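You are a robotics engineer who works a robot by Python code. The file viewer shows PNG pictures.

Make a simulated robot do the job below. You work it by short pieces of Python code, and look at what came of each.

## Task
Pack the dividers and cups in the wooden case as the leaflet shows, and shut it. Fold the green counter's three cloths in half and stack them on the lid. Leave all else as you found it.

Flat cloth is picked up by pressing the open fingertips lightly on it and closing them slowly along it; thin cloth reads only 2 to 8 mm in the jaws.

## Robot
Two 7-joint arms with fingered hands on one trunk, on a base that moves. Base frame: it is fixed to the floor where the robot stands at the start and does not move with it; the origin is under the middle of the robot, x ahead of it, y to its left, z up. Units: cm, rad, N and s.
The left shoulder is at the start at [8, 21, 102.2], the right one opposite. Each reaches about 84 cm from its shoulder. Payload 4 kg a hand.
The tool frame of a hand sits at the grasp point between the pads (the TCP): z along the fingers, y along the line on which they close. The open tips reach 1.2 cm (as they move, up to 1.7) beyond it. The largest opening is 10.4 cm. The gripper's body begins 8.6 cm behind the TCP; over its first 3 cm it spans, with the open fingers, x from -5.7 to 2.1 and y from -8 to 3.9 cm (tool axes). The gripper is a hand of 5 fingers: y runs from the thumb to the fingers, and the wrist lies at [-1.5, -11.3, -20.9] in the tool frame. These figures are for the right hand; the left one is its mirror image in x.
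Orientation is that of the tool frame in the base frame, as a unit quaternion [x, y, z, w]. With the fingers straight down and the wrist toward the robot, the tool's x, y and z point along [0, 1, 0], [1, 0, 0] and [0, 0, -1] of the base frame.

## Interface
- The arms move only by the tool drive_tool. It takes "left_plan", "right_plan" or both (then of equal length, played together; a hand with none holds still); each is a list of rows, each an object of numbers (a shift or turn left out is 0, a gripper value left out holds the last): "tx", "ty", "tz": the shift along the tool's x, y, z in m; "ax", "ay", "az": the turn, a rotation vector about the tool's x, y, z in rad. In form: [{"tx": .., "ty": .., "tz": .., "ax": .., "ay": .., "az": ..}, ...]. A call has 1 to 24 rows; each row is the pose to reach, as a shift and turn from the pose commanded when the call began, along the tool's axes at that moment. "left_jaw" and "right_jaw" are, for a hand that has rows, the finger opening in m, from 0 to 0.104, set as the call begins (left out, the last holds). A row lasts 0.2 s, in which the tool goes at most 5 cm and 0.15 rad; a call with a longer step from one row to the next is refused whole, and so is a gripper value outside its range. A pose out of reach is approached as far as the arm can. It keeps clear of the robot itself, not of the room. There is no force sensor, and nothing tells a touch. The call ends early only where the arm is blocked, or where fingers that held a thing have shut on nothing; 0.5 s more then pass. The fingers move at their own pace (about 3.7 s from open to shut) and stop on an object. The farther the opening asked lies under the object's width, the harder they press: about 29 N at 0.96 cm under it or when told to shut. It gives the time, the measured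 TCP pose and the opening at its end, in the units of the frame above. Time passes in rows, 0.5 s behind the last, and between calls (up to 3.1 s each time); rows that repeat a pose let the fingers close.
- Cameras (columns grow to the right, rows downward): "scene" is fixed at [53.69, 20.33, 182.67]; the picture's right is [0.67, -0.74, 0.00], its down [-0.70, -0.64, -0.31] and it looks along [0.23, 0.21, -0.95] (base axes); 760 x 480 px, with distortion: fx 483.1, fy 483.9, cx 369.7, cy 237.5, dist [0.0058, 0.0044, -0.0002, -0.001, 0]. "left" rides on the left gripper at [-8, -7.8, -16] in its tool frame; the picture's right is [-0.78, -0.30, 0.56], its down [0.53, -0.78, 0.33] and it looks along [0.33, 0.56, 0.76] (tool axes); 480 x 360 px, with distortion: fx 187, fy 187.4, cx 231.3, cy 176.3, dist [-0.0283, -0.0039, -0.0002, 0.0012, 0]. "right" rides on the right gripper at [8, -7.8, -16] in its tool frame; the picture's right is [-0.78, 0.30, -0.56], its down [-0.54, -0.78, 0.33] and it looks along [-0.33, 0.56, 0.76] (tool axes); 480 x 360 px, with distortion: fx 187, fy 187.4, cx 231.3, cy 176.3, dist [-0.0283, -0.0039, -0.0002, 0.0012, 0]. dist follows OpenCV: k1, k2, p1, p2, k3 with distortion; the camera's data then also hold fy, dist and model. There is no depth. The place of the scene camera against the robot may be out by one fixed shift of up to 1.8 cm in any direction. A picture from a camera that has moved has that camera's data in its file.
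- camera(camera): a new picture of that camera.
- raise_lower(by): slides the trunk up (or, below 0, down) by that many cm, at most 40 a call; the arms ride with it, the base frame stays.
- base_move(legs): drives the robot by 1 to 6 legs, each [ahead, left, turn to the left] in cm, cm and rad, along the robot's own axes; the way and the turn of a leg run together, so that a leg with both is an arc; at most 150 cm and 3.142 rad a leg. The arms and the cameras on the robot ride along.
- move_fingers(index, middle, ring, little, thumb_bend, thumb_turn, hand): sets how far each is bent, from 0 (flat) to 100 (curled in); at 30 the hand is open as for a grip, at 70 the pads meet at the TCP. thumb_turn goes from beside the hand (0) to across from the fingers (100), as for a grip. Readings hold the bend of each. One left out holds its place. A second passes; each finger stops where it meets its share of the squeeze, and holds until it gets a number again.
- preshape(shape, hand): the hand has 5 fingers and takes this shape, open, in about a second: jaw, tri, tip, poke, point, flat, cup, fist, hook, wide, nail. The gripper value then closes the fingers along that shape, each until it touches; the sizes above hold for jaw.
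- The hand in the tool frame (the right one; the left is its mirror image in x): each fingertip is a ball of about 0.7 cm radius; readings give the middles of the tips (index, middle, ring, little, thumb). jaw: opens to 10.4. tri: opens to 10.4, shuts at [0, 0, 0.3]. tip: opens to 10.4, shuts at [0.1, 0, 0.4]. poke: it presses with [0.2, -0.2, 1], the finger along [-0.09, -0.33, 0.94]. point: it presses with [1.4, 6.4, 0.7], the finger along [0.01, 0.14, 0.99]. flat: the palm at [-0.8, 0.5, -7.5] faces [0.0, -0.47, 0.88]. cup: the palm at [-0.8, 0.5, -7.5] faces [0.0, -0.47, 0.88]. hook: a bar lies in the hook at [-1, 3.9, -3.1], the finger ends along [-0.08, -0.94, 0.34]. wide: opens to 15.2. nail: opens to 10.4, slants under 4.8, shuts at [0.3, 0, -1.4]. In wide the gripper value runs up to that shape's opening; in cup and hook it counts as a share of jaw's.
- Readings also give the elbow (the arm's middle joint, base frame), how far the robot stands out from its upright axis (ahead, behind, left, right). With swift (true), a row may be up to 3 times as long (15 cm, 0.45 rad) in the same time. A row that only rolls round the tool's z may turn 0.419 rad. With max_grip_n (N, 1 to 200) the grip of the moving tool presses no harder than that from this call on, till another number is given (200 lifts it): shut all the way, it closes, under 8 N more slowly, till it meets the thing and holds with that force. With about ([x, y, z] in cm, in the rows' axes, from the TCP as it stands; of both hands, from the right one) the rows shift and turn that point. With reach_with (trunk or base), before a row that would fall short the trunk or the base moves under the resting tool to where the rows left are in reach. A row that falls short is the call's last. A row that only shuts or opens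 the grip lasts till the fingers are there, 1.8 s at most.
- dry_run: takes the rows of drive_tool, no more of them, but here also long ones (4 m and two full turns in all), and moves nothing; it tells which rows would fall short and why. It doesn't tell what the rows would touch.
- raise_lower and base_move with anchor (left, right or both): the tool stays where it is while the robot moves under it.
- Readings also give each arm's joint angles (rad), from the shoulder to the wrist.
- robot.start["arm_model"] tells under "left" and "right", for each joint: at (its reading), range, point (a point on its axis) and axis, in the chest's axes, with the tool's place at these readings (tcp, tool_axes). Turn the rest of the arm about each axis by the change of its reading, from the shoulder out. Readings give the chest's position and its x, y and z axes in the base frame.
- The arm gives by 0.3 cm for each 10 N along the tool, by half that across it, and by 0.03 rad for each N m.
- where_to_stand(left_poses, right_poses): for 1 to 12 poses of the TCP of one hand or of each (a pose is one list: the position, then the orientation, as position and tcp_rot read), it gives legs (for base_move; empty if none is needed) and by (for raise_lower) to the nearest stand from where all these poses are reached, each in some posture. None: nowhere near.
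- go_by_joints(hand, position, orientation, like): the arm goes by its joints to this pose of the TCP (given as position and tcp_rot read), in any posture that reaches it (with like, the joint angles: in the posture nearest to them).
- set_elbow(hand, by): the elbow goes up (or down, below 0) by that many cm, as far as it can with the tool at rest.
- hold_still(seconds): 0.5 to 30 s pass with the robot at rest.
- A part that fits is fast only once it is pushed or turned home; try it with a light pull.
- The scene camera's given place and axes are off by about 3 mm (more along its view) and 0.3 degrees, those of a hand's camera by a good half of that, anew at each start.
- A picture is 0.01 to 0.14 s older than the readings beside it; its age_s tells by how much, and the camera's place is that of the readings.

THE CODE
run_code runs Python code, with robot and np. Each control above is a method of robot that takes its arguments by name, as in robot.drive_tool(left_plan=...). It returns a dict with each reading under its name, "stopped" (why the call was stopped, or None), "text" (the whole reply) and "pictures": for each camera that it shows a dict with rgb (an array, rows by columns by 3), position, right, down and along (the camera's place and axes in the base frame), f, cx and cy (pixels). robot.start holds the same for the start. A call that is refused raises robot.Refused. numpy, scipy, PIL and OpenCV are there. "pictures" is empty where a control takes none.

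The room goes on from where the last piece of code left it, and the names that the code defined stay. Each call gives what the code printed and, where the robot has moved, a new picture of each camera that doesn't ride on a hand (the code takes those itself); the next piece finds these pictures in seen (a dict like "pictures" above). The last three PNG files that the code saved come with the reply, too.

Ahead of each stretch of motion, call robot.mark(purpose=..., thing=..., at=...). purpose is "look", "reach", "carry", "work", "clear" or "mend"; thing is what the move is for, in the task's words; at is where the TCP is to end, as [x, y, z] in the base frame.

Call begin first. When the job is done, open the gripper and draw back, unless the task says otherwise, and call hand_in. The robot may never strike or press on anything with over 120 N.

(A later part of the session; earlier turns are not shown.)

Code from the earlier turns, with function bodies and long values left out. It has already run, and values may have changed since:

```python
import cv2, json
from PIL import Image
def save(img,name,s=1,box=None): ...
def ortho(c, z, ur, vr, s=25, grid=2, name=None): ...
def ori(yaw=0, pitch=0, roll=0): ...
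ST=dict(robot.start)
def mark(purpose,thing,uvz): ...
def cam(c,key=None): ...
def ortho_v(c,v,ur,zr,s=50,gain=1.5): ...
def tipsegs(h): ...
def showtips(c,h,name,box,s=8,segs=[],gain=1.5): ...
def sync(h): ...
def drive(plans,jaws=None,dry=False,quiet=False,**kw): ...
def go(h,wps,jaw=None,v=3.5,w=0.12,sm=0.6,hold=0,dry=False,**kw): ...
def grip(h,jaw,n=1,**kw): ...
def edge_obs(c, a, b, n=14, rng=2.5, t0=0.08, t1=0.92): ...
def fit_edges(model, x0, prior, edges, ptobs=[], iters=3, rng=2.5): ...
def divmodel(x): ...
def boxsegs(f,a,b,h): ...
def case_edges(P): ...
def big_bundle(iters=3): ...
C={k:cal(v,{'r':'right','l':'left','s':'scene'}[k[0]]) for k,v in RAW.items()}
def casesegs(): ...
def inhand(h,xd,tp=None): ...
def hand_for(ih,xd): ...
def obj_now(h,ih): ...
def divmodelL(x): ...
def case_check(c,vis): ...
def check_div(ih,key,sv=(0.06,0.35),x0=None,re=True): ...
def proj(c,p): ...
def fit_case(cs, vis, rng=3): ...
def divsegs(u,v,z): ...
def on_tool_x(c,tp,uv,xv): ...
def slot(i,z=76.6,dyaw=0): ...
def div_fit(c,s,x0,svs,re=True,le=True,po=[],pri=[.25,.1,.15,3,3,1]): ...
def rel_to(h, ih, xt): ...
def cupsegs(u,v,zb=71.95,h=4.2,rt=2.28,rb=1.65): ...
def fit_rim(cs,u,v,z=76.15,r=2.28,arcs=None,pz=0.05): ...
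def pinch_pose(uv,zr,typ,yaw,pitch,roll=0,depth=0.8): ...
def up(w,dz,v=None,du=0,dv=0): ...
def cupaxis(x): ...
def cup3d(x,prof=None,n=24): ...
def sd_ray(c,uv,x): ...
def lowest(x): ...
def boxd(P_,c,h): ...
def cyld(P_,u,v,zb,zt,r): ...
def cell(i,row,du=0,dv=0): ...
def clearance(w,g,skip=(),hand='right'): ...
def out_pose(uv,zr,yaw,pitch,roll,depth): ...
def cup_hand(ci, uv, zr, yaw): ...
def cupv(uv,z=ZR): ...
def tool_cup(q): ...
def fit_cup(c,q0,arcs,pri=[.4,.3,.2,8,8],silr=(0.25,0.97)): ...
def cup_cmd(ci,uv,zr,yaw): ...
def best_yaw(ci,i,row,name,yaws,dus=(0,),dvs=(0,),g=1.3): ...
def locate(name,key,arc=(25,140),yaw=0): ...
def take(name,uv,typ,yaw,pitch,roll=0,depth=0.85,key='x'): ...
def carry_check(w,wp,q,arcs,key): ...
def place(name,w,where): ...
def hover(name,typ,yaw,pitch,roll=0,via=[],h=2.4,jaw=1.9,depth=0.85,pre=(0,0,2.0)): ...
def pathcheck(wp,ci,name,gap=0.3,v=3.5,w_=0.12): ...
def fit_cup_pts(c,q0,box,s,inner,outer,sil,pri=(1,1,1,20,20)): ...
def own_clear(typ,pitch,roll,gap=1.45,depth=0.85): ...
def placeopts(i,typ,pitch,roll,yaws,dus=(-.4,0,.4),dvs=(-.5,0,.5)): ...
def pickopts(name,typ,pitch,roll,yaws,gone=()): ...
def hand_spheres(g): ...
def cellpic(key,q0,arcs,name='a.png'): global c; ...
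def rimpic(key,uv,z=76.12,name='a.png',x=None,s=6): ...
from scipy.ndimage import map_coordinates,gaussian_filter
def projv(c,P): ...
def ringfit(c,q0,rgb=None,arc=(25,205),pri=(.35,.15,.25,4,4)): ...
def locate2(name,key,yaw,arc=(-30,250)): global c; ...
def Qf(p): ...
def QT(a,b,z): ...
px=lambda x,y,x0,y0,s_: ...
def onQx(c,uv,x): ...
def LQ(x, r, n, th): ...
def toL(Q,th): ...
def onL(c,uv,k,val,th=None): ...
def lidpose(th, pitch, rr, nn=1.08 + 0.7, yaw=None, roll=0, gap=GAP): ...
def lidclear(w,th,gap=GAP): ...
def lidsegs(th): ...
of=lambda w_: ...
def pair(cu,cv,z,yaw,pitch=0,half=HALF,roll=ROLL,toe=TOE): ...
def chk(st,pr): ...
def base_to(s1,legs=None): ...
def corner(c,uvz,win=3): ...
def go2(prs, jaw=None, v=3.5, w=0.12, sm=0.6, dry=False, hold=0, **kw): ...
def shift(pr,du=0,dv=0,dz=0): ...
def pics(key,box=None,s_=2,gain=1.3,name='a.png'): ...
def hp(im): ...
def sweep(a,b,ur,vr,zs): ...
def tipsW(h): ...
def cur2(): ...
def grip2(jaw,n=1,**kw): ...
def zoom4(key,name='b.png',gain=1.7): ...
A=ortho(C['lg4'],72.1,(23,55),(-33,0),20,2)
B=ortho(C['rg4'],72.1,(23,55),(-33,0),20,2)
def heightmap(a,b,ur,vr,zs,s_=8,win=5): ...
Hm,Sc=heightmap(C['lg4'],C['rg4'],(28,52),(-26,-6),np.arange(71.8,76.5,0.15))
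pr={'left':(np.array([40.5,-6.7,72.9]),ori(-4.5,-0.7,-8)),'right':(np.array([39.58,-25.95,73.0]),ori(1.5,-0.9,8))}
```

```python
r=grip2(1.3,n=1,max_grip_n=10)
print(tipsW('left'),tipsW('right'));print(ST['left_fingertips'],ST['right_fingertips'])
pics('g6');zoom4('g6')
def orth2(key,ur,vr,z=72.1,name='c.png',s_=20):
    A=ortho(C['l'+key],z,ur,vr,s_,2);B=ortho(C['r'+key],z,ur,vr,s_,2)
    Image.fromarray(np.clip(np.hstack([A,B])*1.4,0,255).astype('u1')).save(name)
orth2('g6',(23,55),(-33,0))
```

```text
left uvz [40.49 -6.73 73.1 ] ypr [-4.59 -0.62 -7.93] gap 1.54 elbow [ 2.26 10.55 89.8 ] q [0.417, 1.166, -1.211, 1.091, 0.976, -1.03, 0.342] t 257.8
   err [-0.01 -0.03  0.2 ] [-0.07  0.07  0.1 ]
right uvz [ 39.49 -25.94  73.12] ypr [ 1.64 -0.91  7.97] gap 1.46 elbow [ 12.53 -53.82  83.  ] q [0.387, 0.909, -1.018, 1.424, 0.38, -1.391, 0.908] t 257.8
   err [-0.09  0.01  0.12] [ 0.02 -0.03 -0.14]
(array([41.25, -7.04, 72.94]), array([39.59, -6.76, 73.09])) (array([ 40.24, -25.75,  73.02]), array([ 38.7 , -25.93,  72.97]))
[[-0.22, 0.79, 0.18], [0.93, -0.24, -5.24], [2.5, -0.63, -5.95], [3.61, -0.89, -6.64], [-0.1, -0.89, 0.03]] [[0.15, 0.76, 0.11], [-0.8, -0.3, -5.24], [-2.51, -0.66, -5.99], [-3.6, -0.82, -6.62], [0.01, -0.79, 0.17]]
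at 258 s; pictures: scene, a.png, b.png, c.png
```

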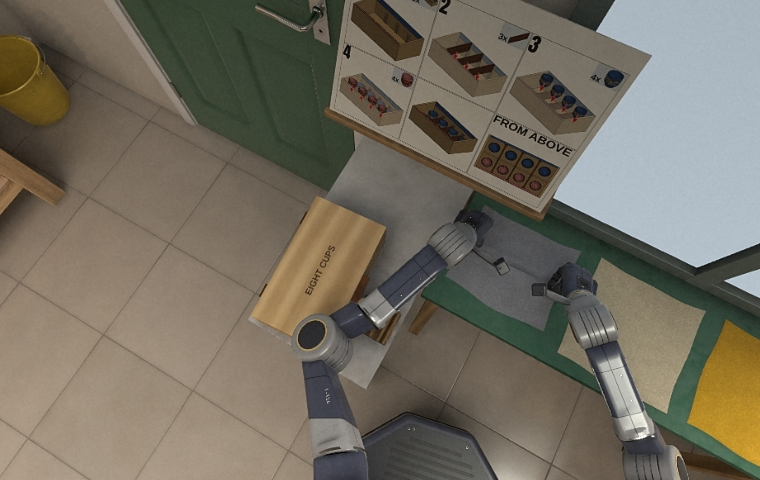

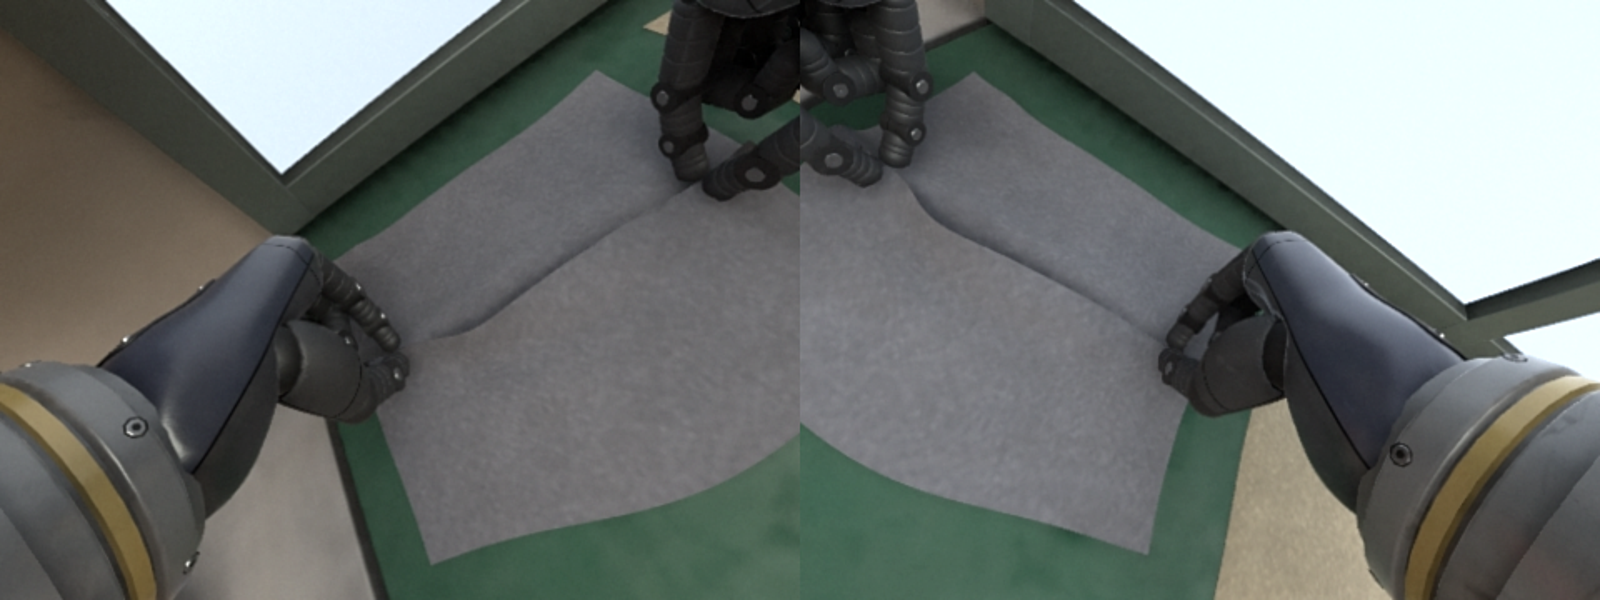

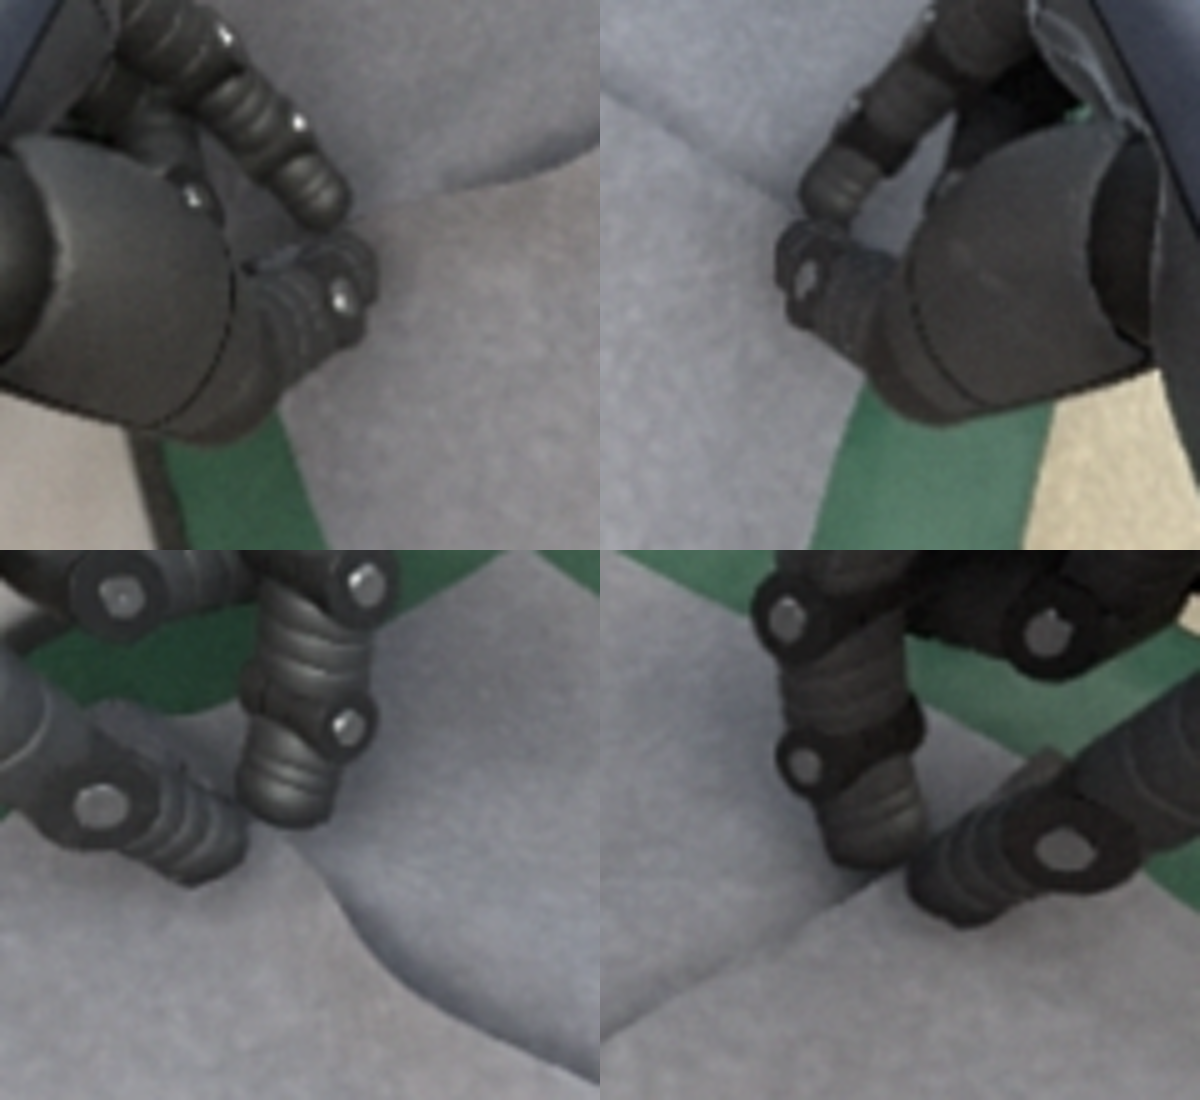

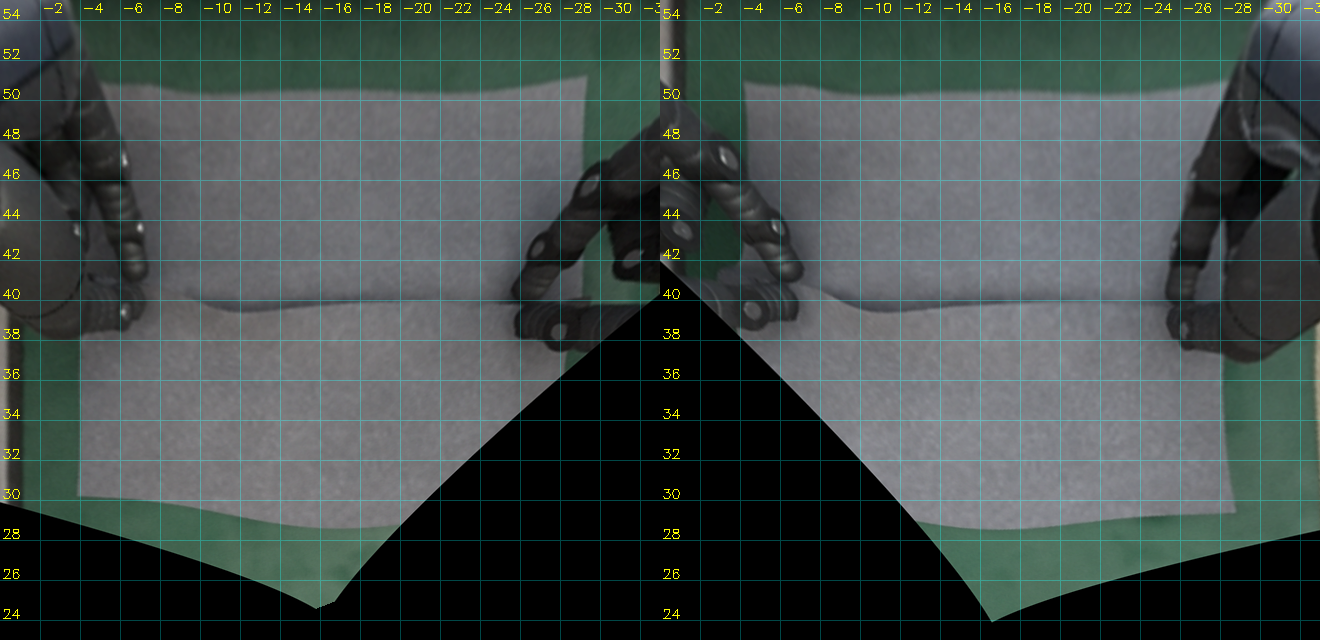

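```python
print(ST['left_fingertips'],ST['right_fingertips'],ST['left_finger_gap'],ST['right_finger_gap'],ST['left_bend'],ST['right_bend'])
r=grip2(0,n=1,max_grip_n=10)
print(ST['left_fingertips'],ST['right_fingertips'],ST['left_bend'],ST['right_bend'])
pics('g7');zoom4('g7',name='c.png')
pr=cur2()
go2([(shift(pr,dz=4),0.8)])
print(ST['left_fingertips'],ST['right_fingertips'])
pics('g8');zoom4('g8')
```

```text
[[-0.22, 0.79, 0.18], [0.93, -0.24, -5.24], [2.5, -0.63, -5.95], [3.61, -0.89, -6.64], [-0.1, -0.89, 0.03]] [[0.15, 0.76, 0.11], [-0.8, -0.3, -5.24], [-2.51, -0.66, -5.99], [-3.6, -0.82, -6.62], [0.01, -0.79, 0.17]] 1.54 1.46 [70.0, 96.0, 98.0, 99.0, 64.0, 100.0] [71.0, 96.0, 98.0, 99.0, 65.0, 100.0]
left uvz [40.5  -6.77 73.16] ypr [-4.68 -0.69 -7.83] gap 1.11 elbow [ 2.36 10.53 89.8 ] q [0.417, 1.168, -1.211, 1.091, 0.977, -1.031, 0.34] t 258.6
   err [-0.   -0.07  0.26] [0.01 0.17 0.18]
right uvz [ 39.52 -25.96  73.08] ypr [ 1.64 -0.91  7.97] gap 0.92 elbow [ 12.53 -53.82  83.  ] q [0.386, 0.909, -1.018, 1.422, 0.38, -1.389, 0.908] t 258.6
   err [-0.06 -0.01  0.08] [ 0.02 -0.03 -0.14]
[[-0.11, 0.72, 0.29], [0.9, -0.23, -5.82], [2.53, -0.59, -6.5], [3.79, -0.62, -7.02], [-0.1, -0.89, 0.03]] [[0.22, 0.55, 0.2], [-0.81, -0.21, -5.82], [-2.5, -0.63, -6.39], [-3.69, -0.57, -7.02], [0.17, -0.51, 0.09]] [70.0, 100.0, 100.0, 100.0, 66.0, 100.0] [71.0, 100.0, 100.0, 100.0, 67.0, 100.0]
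STOPPED: stopped in row 2 (right hand): the held thing left the tool; the commanded pose is now the measured one
time_s: 259.9
left_position: [94.93, 25.65, 73.53]
left_tcp_rot: [0.648, 0.758, -0.05, 0.047]
left_finger_gap: 0.9
left_shape: tip
left_bend: [71.0, 100.0, 100.0, 100.0, 67.0, 100.0]
left_fingertips: [[-0.22, 0.55, 0.24], [0.86, -0.23, -5.95], [2.52, -0.39, -6.66], [3.7, -0.59, -7.1], [-0.12, -0.89, 0.29]]
left_joint angles: [0.419, 1.173, -1.206, 1.098, 0.979, -1.045, 0.344]
left_elbow: [53.9, 33.6, 89.9]
right_position: [98.57, 6.67, 73.65]
right_tcp_rot: [0.607, 0.792, 0.036, -0.06]
right_fin
left uvz [40.43 -6.68 73.53] ypr [-4.6  -0.85 -7.83] gap 0.9 elbow [ 2.39 10.63 89.9 ] q [0.419, 1.173, -1.206, 1.098, 0.979, -1.045, 0.344] t 259.9
   err [0. 0. 0.] [0. 0. 0.]
right uvz [ 39.54 -25.98  73.65] ypr [ 1.64 -0.91  7.97] gap 0.0 elbow [ 12.75 -53.77  83.2 ] q [0.386, 0.92, -1.011, 1.431, 0.389, -1.405, 0.904] t 259.9
   err [0. 0. 0.] [0. 0. 0.]
[[-0.22, 0.55, 0.24], [0.86, -0.23, -5.95], [2.52, -0.39, -6.66], [3.7, -0.59, -7.1], [-0.12, -0.89, 0.29]] [[0.26, 0.36, 0.46], [-0.95, -0.43, -5.15], [-2.42, -0.69, -5.89], [-3.61, -0.74, -6.58], [0.01, -0.48, 0.33]]
at 261 s; pictures: scene, c.png, a.png, b.png
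```

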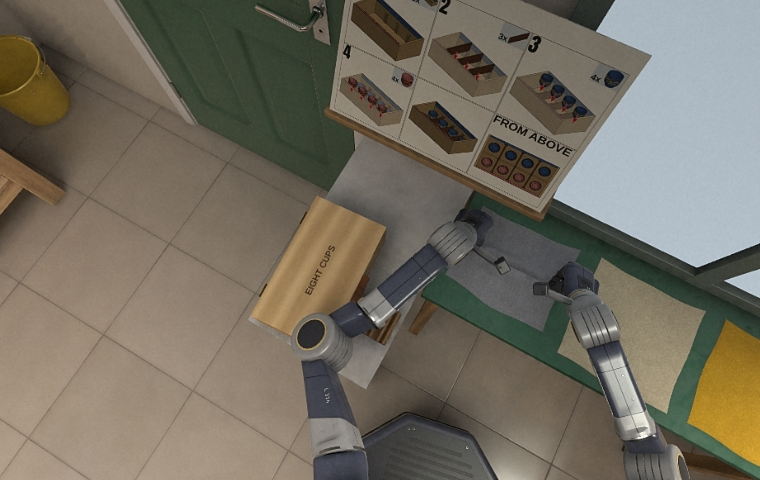

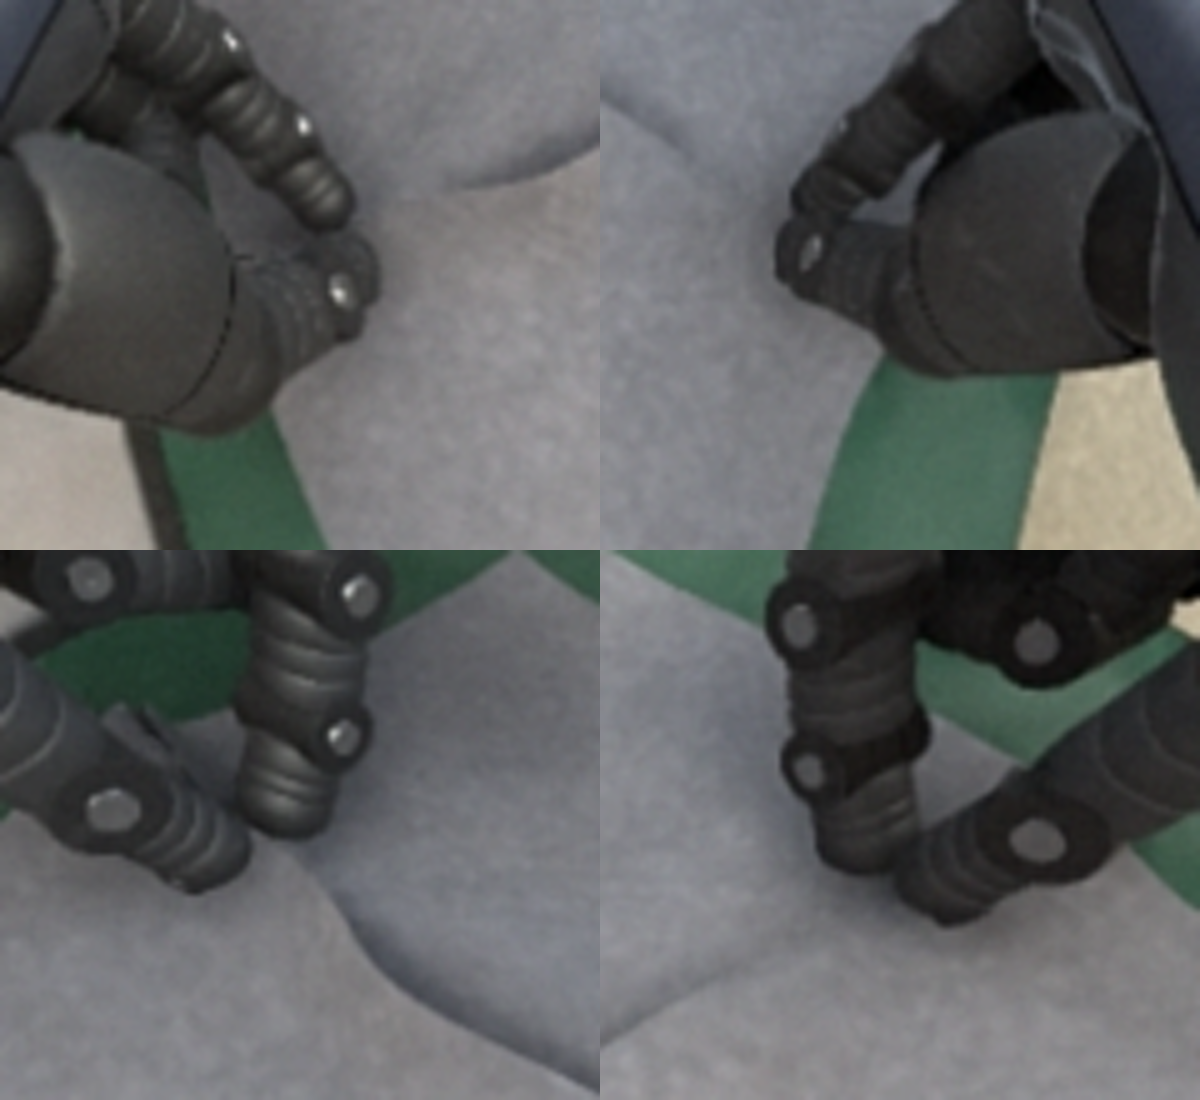

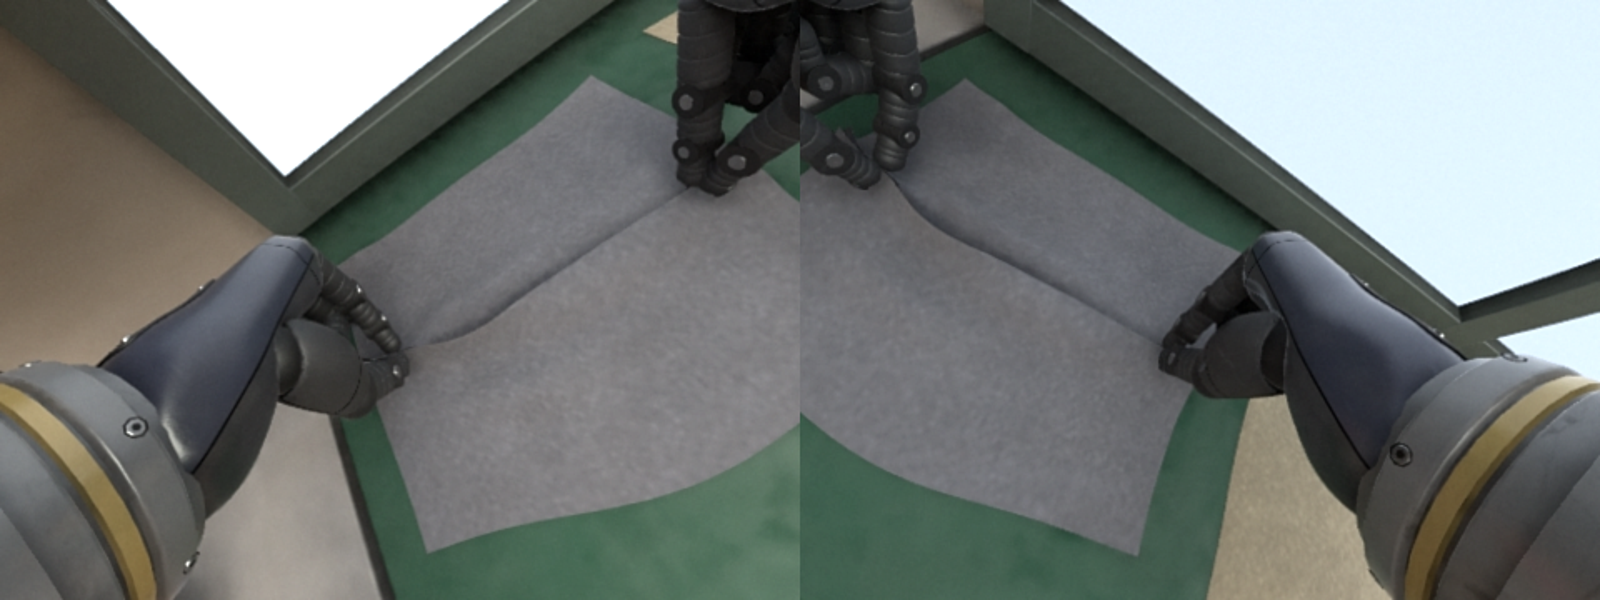

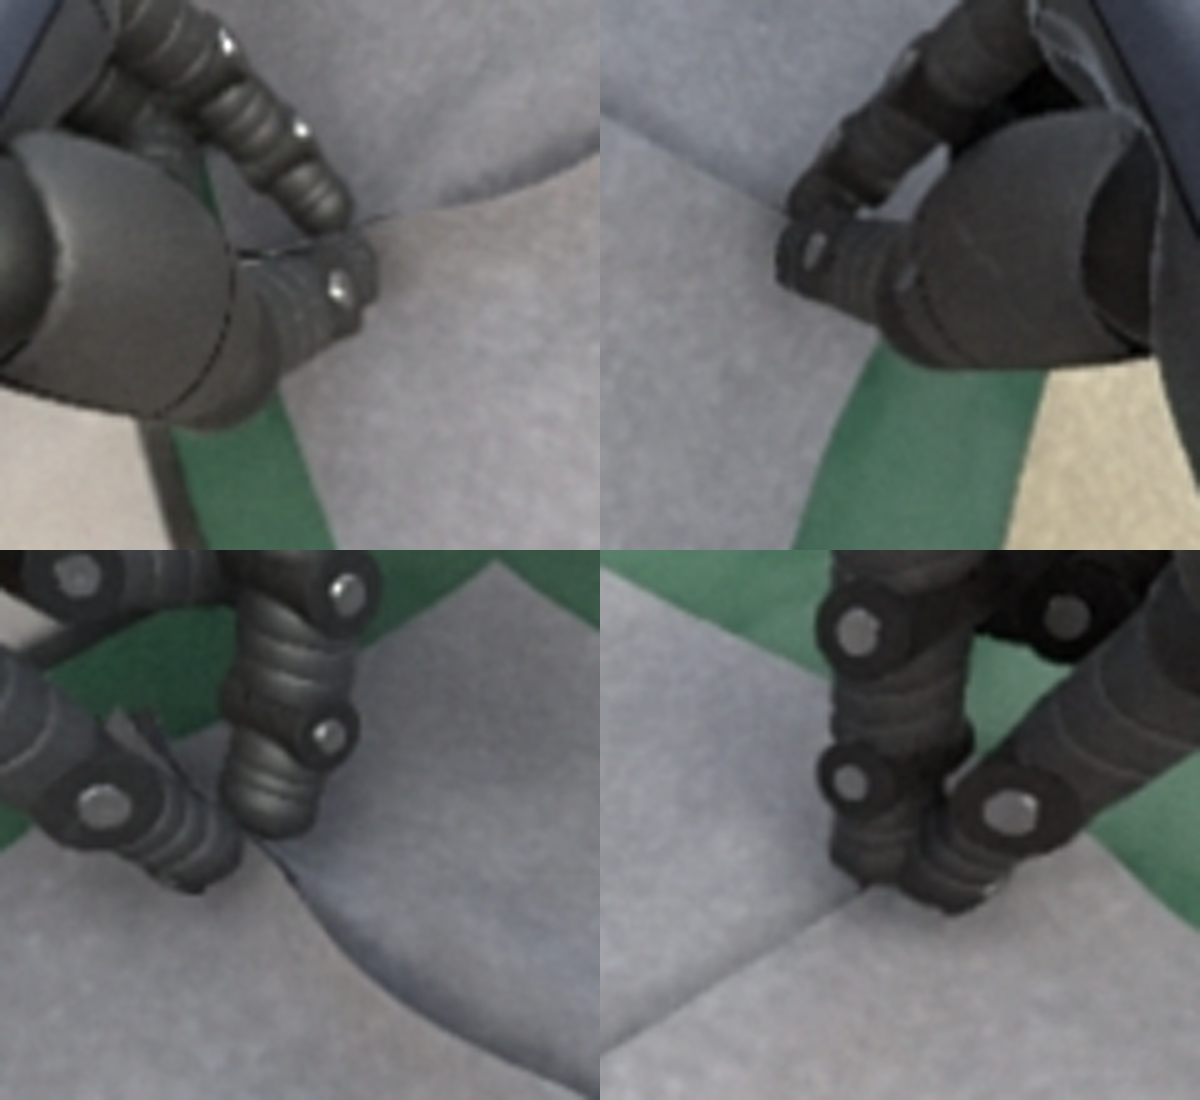

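```python
Hm,Sc=heightmap(C['lg8'],C['rg8'],(34,45),(-26,-6),np.arange(71.8,74.6,0.1),s_=10,win=3.5)
print('v',-6-np.arange(10,200,20)/10)
for i in range(2,Hm.shape[0],5): print(round(45-i/10,1),np.where(Sc[i,10::20]>0.5,Hm[i,10::20]-72,np.nan).round(1))
orth2('g8',(26,54),(-32,-1),s_=22)
g_=lambda im:np.clip((im.astype(float)-30)*2.4,0,255).astype('u1')
Image.fromarray(np.hstack([cv2.resize(g_(C['lg8']['rgb'])[70:150,385:480],None,fx=8,fy=8,interpolation=cv2.INTER_CUBIC),cv2.resize(g_(C['rg8']['rgb'])[60:140,0:95],None,fx=8,fy=8,interpolation=cv2.INTER_CUBIC)])).save('b.png')
s=cam('scene','s_g8');C['s_g8']=s;save(g_(s['rgb']),'a.png',6,(435,195,600,345))
```

```text
v [ -7.  -9. -11. -13. -15. -17. -19. -21. -23. -25.]
44.8 [1.1 0.1 0.3 0.3 0.1 0.1 0.2 0.1 0.3 0.2]
44.3 [ nan  0.2  0.2  0.3  0.1 -0.   0.1  0.1  0.1  0.2]
43.8 [ nan  0.1  0.2  0.4  0.1 -0.   0.1  0.1  0.1  0.2]
43.3 [nan 0.1 0.1 nan 0.2 0.1 0.2 0.1 0.2 0.1]
42.8 [ nan  0.1  0.2  nan  0.3  0.2  0.2  0.3  0.3 -0.2]
42.3 [ nan  2.4  0.3  nan  0.4  0.4  0.3  0.3  0.4 -0. ]
41.8 [2.5 2.4 0.6 0.7 0.6 0.7 0.5 0.4 0.4 0.1]
41.3 [ 2.2 -0.   0.9  0.8  0.7  0.7  0.6  0.5  0.3  1.8]
40.8 [ 1.5  0.7  2.   0.9  0.8 -0.2  0.6 -0.2  0.3  1.9]
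40.3 [ 1.5  1.3  0.2  0.8  0.5  0.4  0.6  0.1 -0.1  0.8]
39.8 [ 0.6  1.6  1.4  0.8  0.4  0.4  0.6 -0.2  0.9  0.8]
39.3 [0.6 1.7 2.4 0.9 0.5 0.5 1.  1.1 1.4 1. ]
38.8 [0.6 1.7 2.5 1.  0.9 1.  1.2 1.1 0.9 1. ]
38.3 [0.3 0.7 2.5 1.1 1.5 1.3 1.3 1.1 0.7 1. ]
37.8 [2.5 0.5 2.5 2.  1.4 1.3 1.1 1.  0.7 1. ]
37.3 [0.2 0.3 0.3 0.4 0.8 1.1 0.9 0.7 0.5 0.5]
36.8 [nan 0.4 nan 0.4 0.6 0.7 0.6 0.5 0.3 0.3]
36.3 [nan 0.5 0.5 0.4 0.4 0.4 0.3 0.3 0.3 0.3]
35.8 [nan 0.5 0.6 0.5 0.3 0.3 0.3 0.3 0.2 0.3]
35.3 [nan 0.4 0.6 0.6 0.4 0.3 0.2 0.2 0.2 0.3]
34.8 [nan 0.2 nan 0.6 0.5 0.3 0.2 0.2 0.2 0.2]
34.3 [nan nan nan 0.5 0.5 0.2 0.2 0.2 0.2 0.1]
at 261 s; pictures: c.png, b.png, a.png
```

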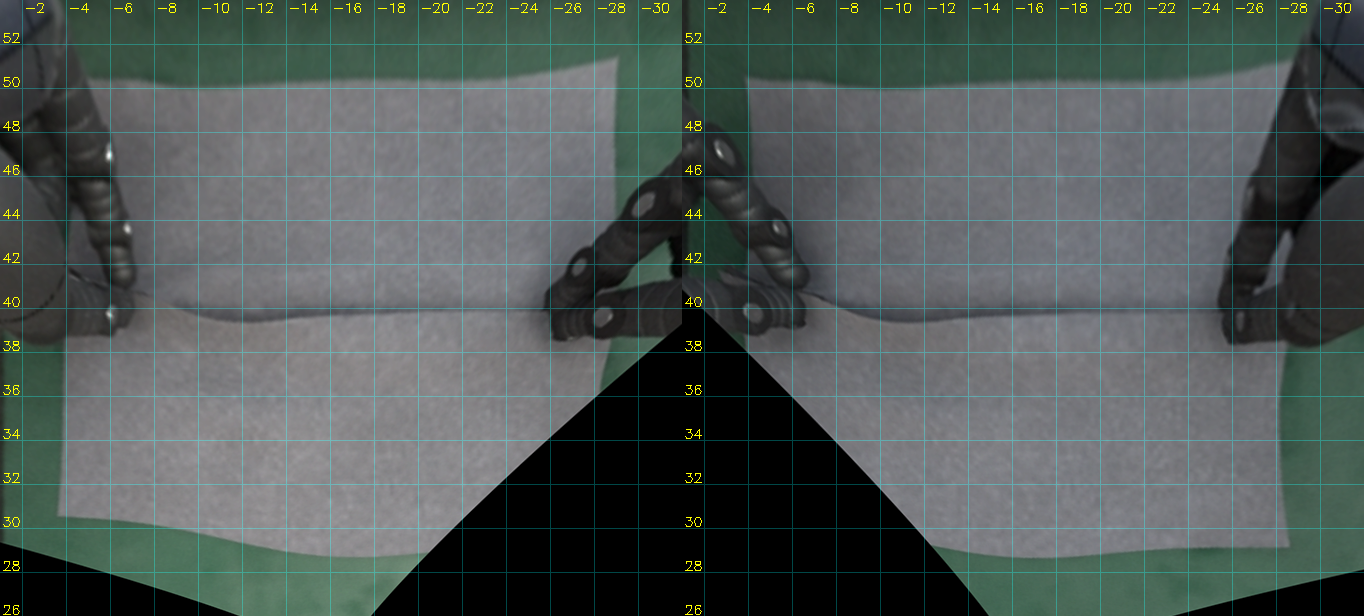

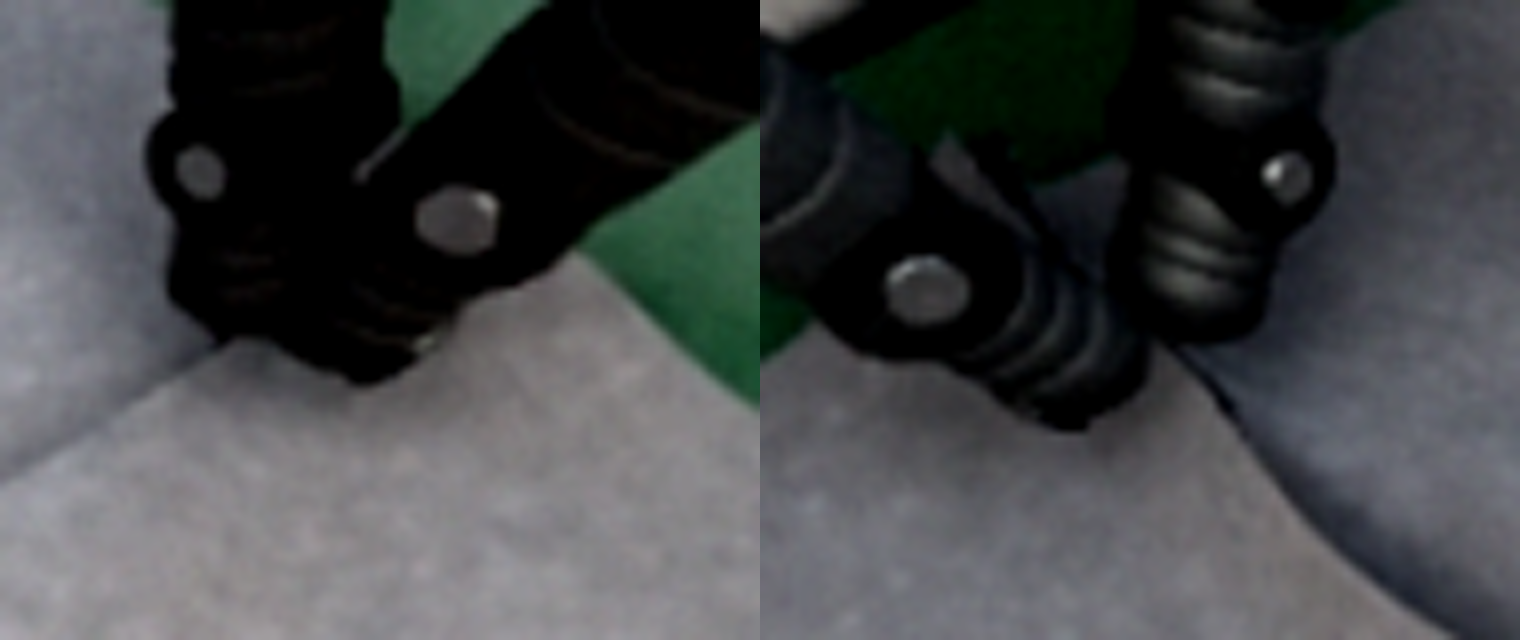

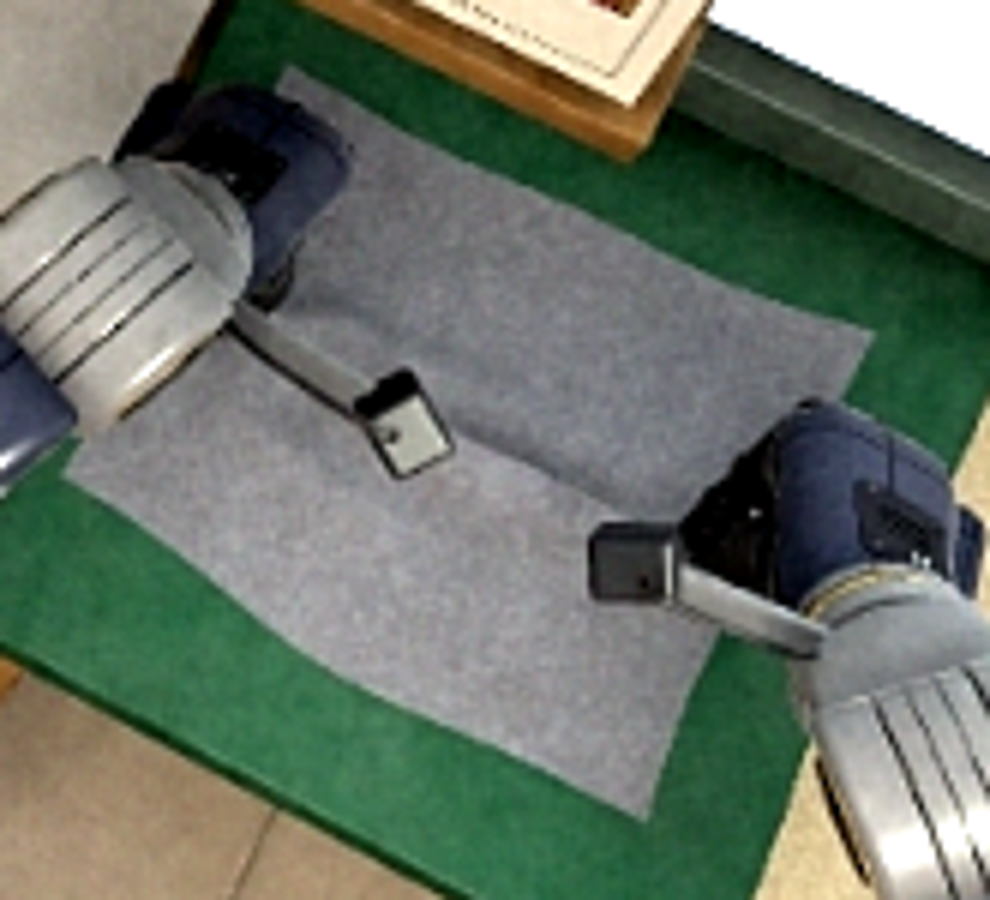

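```python
mark('mend','grey cloth',(40.25,-25.9,73.1))
w=(np.array([40.25,-25.85,72.97]),ori(1.5,-1.3,8))
go('right',[up(w,2.0,1.0,du=-0.4)],jaw=0.8)
go('right',[up(w,2.3,0.06),up(w,2.0,0.06),up(w,0.8,0.7),up(w,0,0.35)],jaw=6.2)
print(tipsW('right'),ST['right_fingertips'],ST['left_finger_gap'])
pics('g9');zoom4('g9',name='c.png')
r=grip('right',0,n=2,max_grip_n=10)
print(tipsW('right'),ST['right_fingertips'],ST['left_finger_gap'])
pics('g10');zoom4('g10')
```

```text
right uvz [ 39.81 -25.88  74.94] ypr [ 1.62 -1.62  8.15] gap 0.85 elbow [ 13.33 -53.5   83.9 ] q [0.37, 0.951, -0.984, 1.419, 0.417, -1.435, 0.895] t 261.6
   err [-0.04 -0.03 -0.03] [ 0.34  0.15 -0.07]
right uvz [ 40.31 -25.87  73.23] ypr [ 1.64 -0.98  8.06] gap 6.06 elbow [ 12.84 -53.38  83.2 ] q [0.37, 0.92, -0.993, 1.389, 0.386, -1.379, 0.89] t 266.8
   err [ 0.06 -0.02  0.26] [-0.3   0.06 -0.19]
(array([ 44.08, -25.68,  72.69]), array([ 36.38, -25.92,  72.95])) [[0.01, 3.78, 0.48], [-0.78, -0.33, -4.69], [-2.43, -0.67, -5.49], [-3.65, -0.78, -6.25], [0.01, -3.92, 0.35]] 0.9
right uvz [ 40.31 -25.85  73.08] ypr [ 1.59 -1.14  8.09] gap 2.02 elbow [ 12.74 -53.36  83.2 ] q [0.368, 0.92, -0.993, 1.388, 0.387, -1.379, 0.888] t 270.6
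   err [0.06 0.   0.11] [-0.15  0.09 -0.11]
(array([ 42.03, -25.6 ,  72.91]), array([ 40.38, -25.81,  73.26])) [[0.18, 1.73, 0.16], [-0.86, -0.31, -5.43], [-2.39, -0.79, -6.34], [-3.6, -0.71, -6.83], [0.06, 0.07, -0.17]] 0.9
at 271 s; pictures: scene, c.png, a.png, b.png
```

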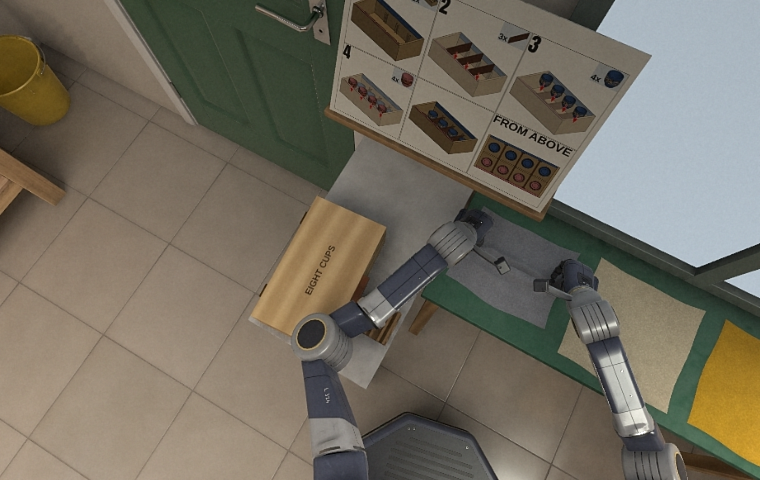

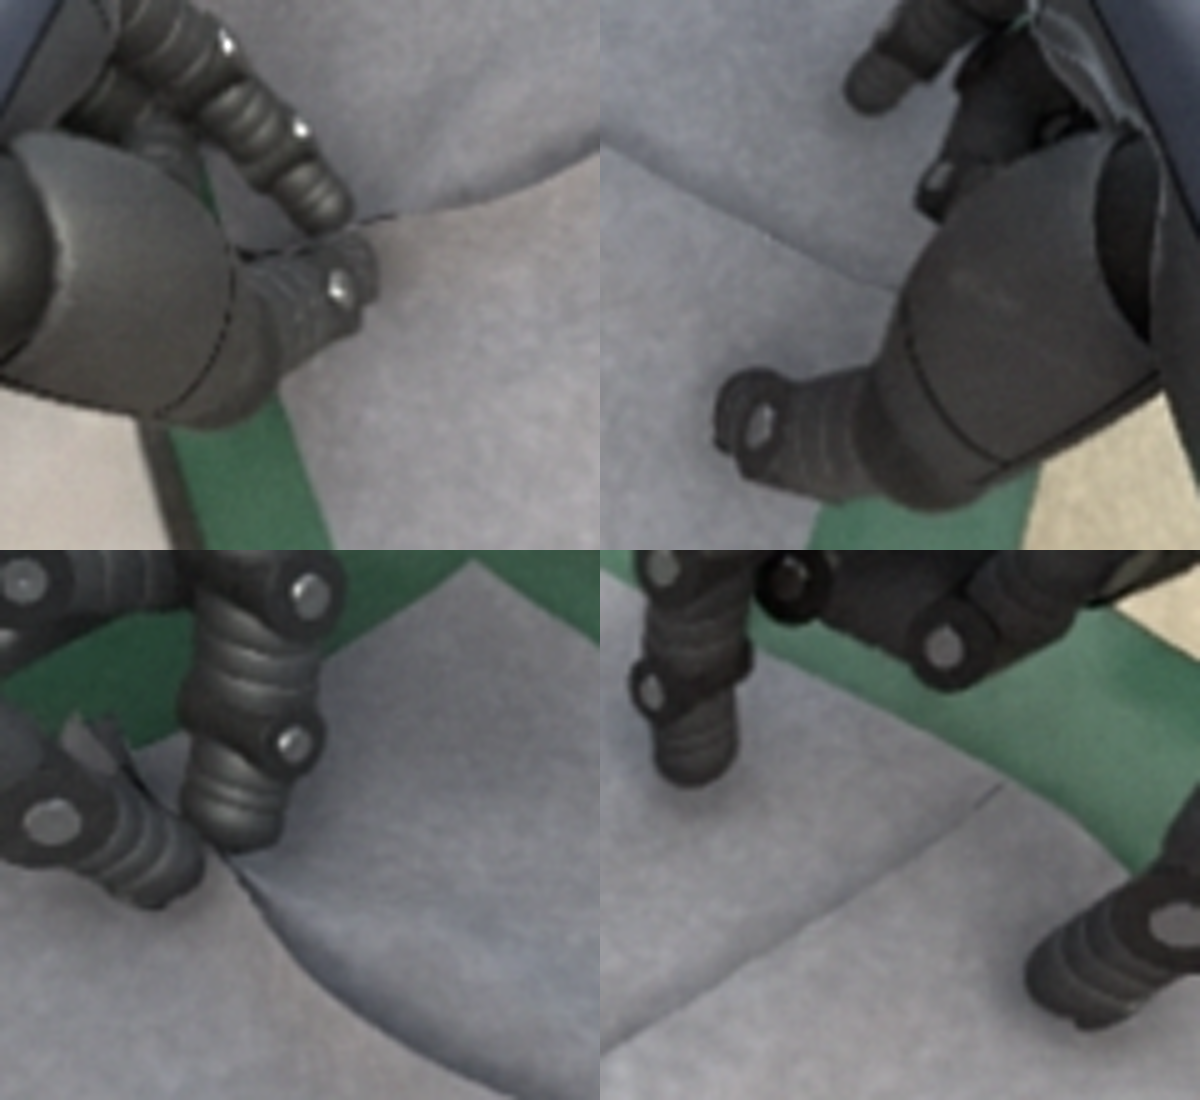

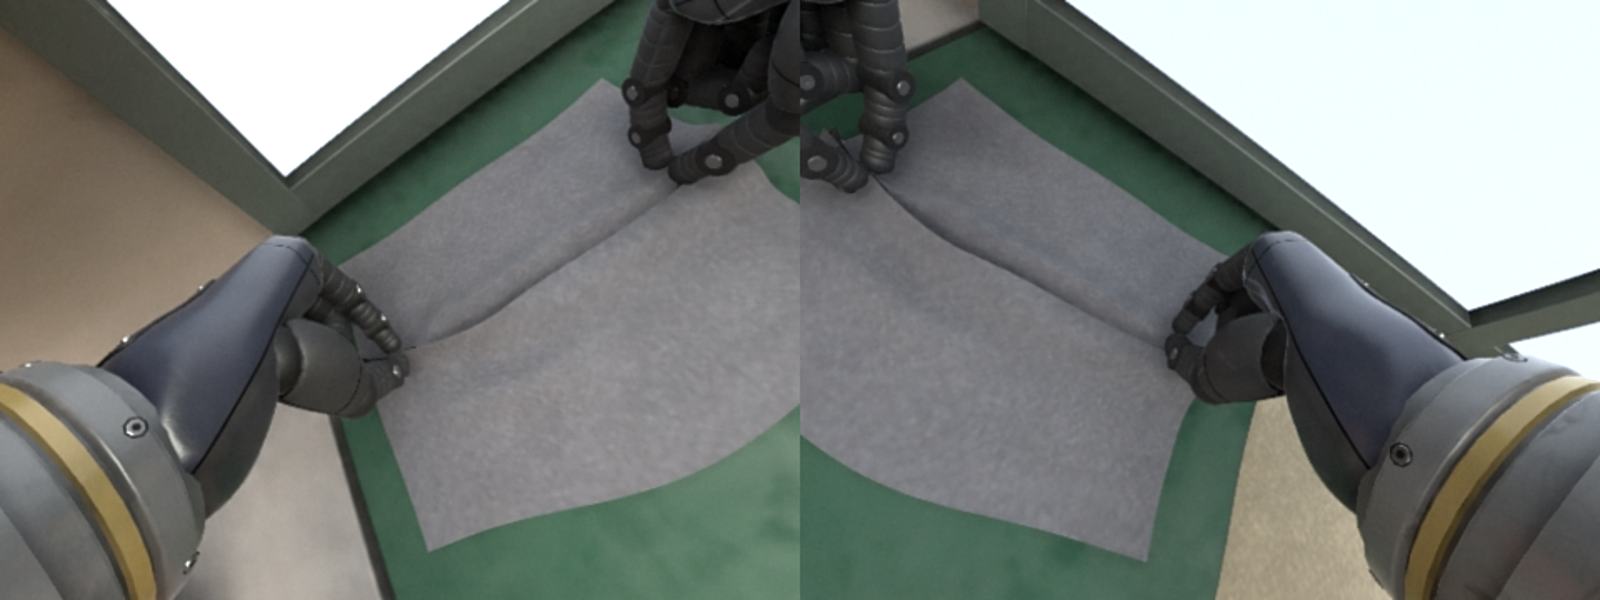

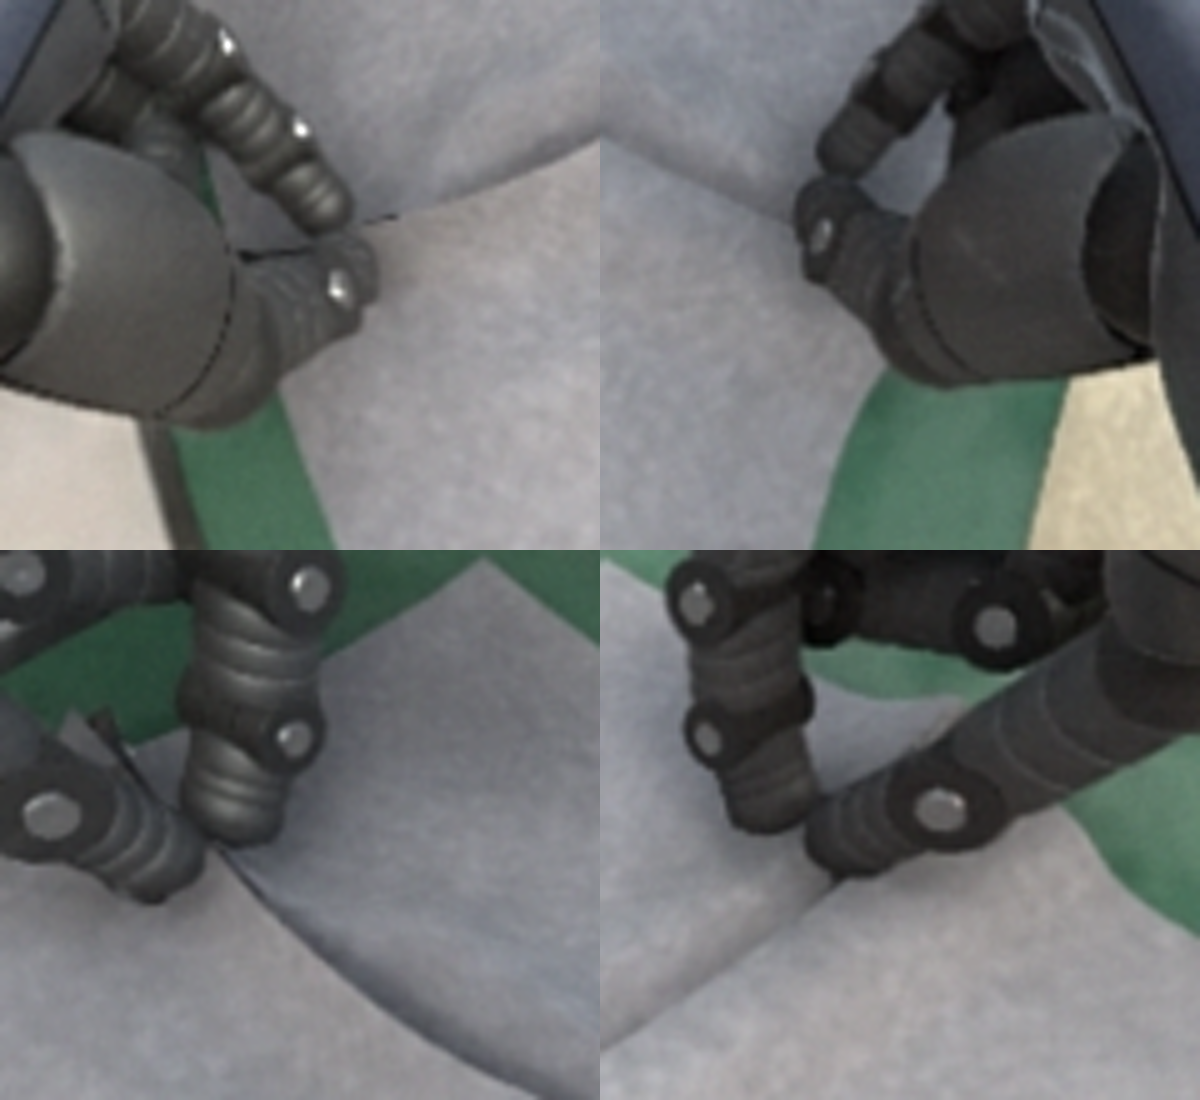

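```python
orth2('g10',(26,54),(-32,-1),s_=22)
pr=cur2()
tg={'left':(np.array([40.45,-6.7,76.5]),pr['left'][1]),'right':(np.array([40.0,-25.85,76.5]),pr['right'][1])}
go2([(tg,0.6)])
print(ST['left_fingertips'],ST['right_fingertips'])
pics('g11');zoom4('g11')
```

```text
STOPPED: stopped in row 5 (right hand): the held thing left the tool; the commanded pose is now the measured one
time_s: 271.9
left_position: [94.96, 25.61, 75.0]
left_tcp_rot: [0.648, 0.758, -0.051, 0.047]
left_finger_gap: 0.9
left_shape: tip
left_bend: [71.0, 100.0, 100.0, 100.0, 67.0, 100.0]
left_fingertips: [[-0.22, 0.55, 0.24], [0.86, -0.23, -5.95], [2.52, -0.39, -6.66], [3.7, -0.59, -7.1], [-0.1, -0.76, 0.22]]
left_joint angles: [0.419, 1.196, -1.192, 1.112, 0.988, -1.075, 0.351]
left_elbow: [54.1, 33.8, 90.5]
right_position: [99.14, 6.9, 74.73]
right_tcp_rot: [0.607, 0.791, 0.033, -0.063]
right_fing
left uvz [40.45 -6.72 75.  ] ypr [-4.61 -0.94 -7.9 ] gap 0.9 elbow [ 2.63 10.77 90.5 ] q [0.419, 1.196, -1.192, 1.112, 0.988, -1.075, 0.351] t 271.9
   err [0. 0. 0.] [0. 0. 0.]
right uvz [ 40.15 -25.89  74.73] ypr [ 1.6  -1.39  8.04] gap 0.1 elbow [ 13.28 -53.28  83.8 ] q [0.363, 0.946, -0.974, 1.407, 0.407, -1.424, 0.885] t 271.9
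   err [0. 0. 0.] [0. 0. 0.]
[[-0.22, 0.55, 0.24], [0.86, -0.23, -5.95], [2.52, -0.39, -6.66], [3.7, -0.59, -7.1], [-0.1, -0.76, 0.22]] [[0.12, 1.35, 0.41], [-0.8, -0.31, -4.67], [-2.52, -0.74, -5.59], [-3.6, -0.95, -6.1], [-0.05, -0.25, 0.37]]
at 272 s; pictures: scene, c.png, a.png, b.png
```

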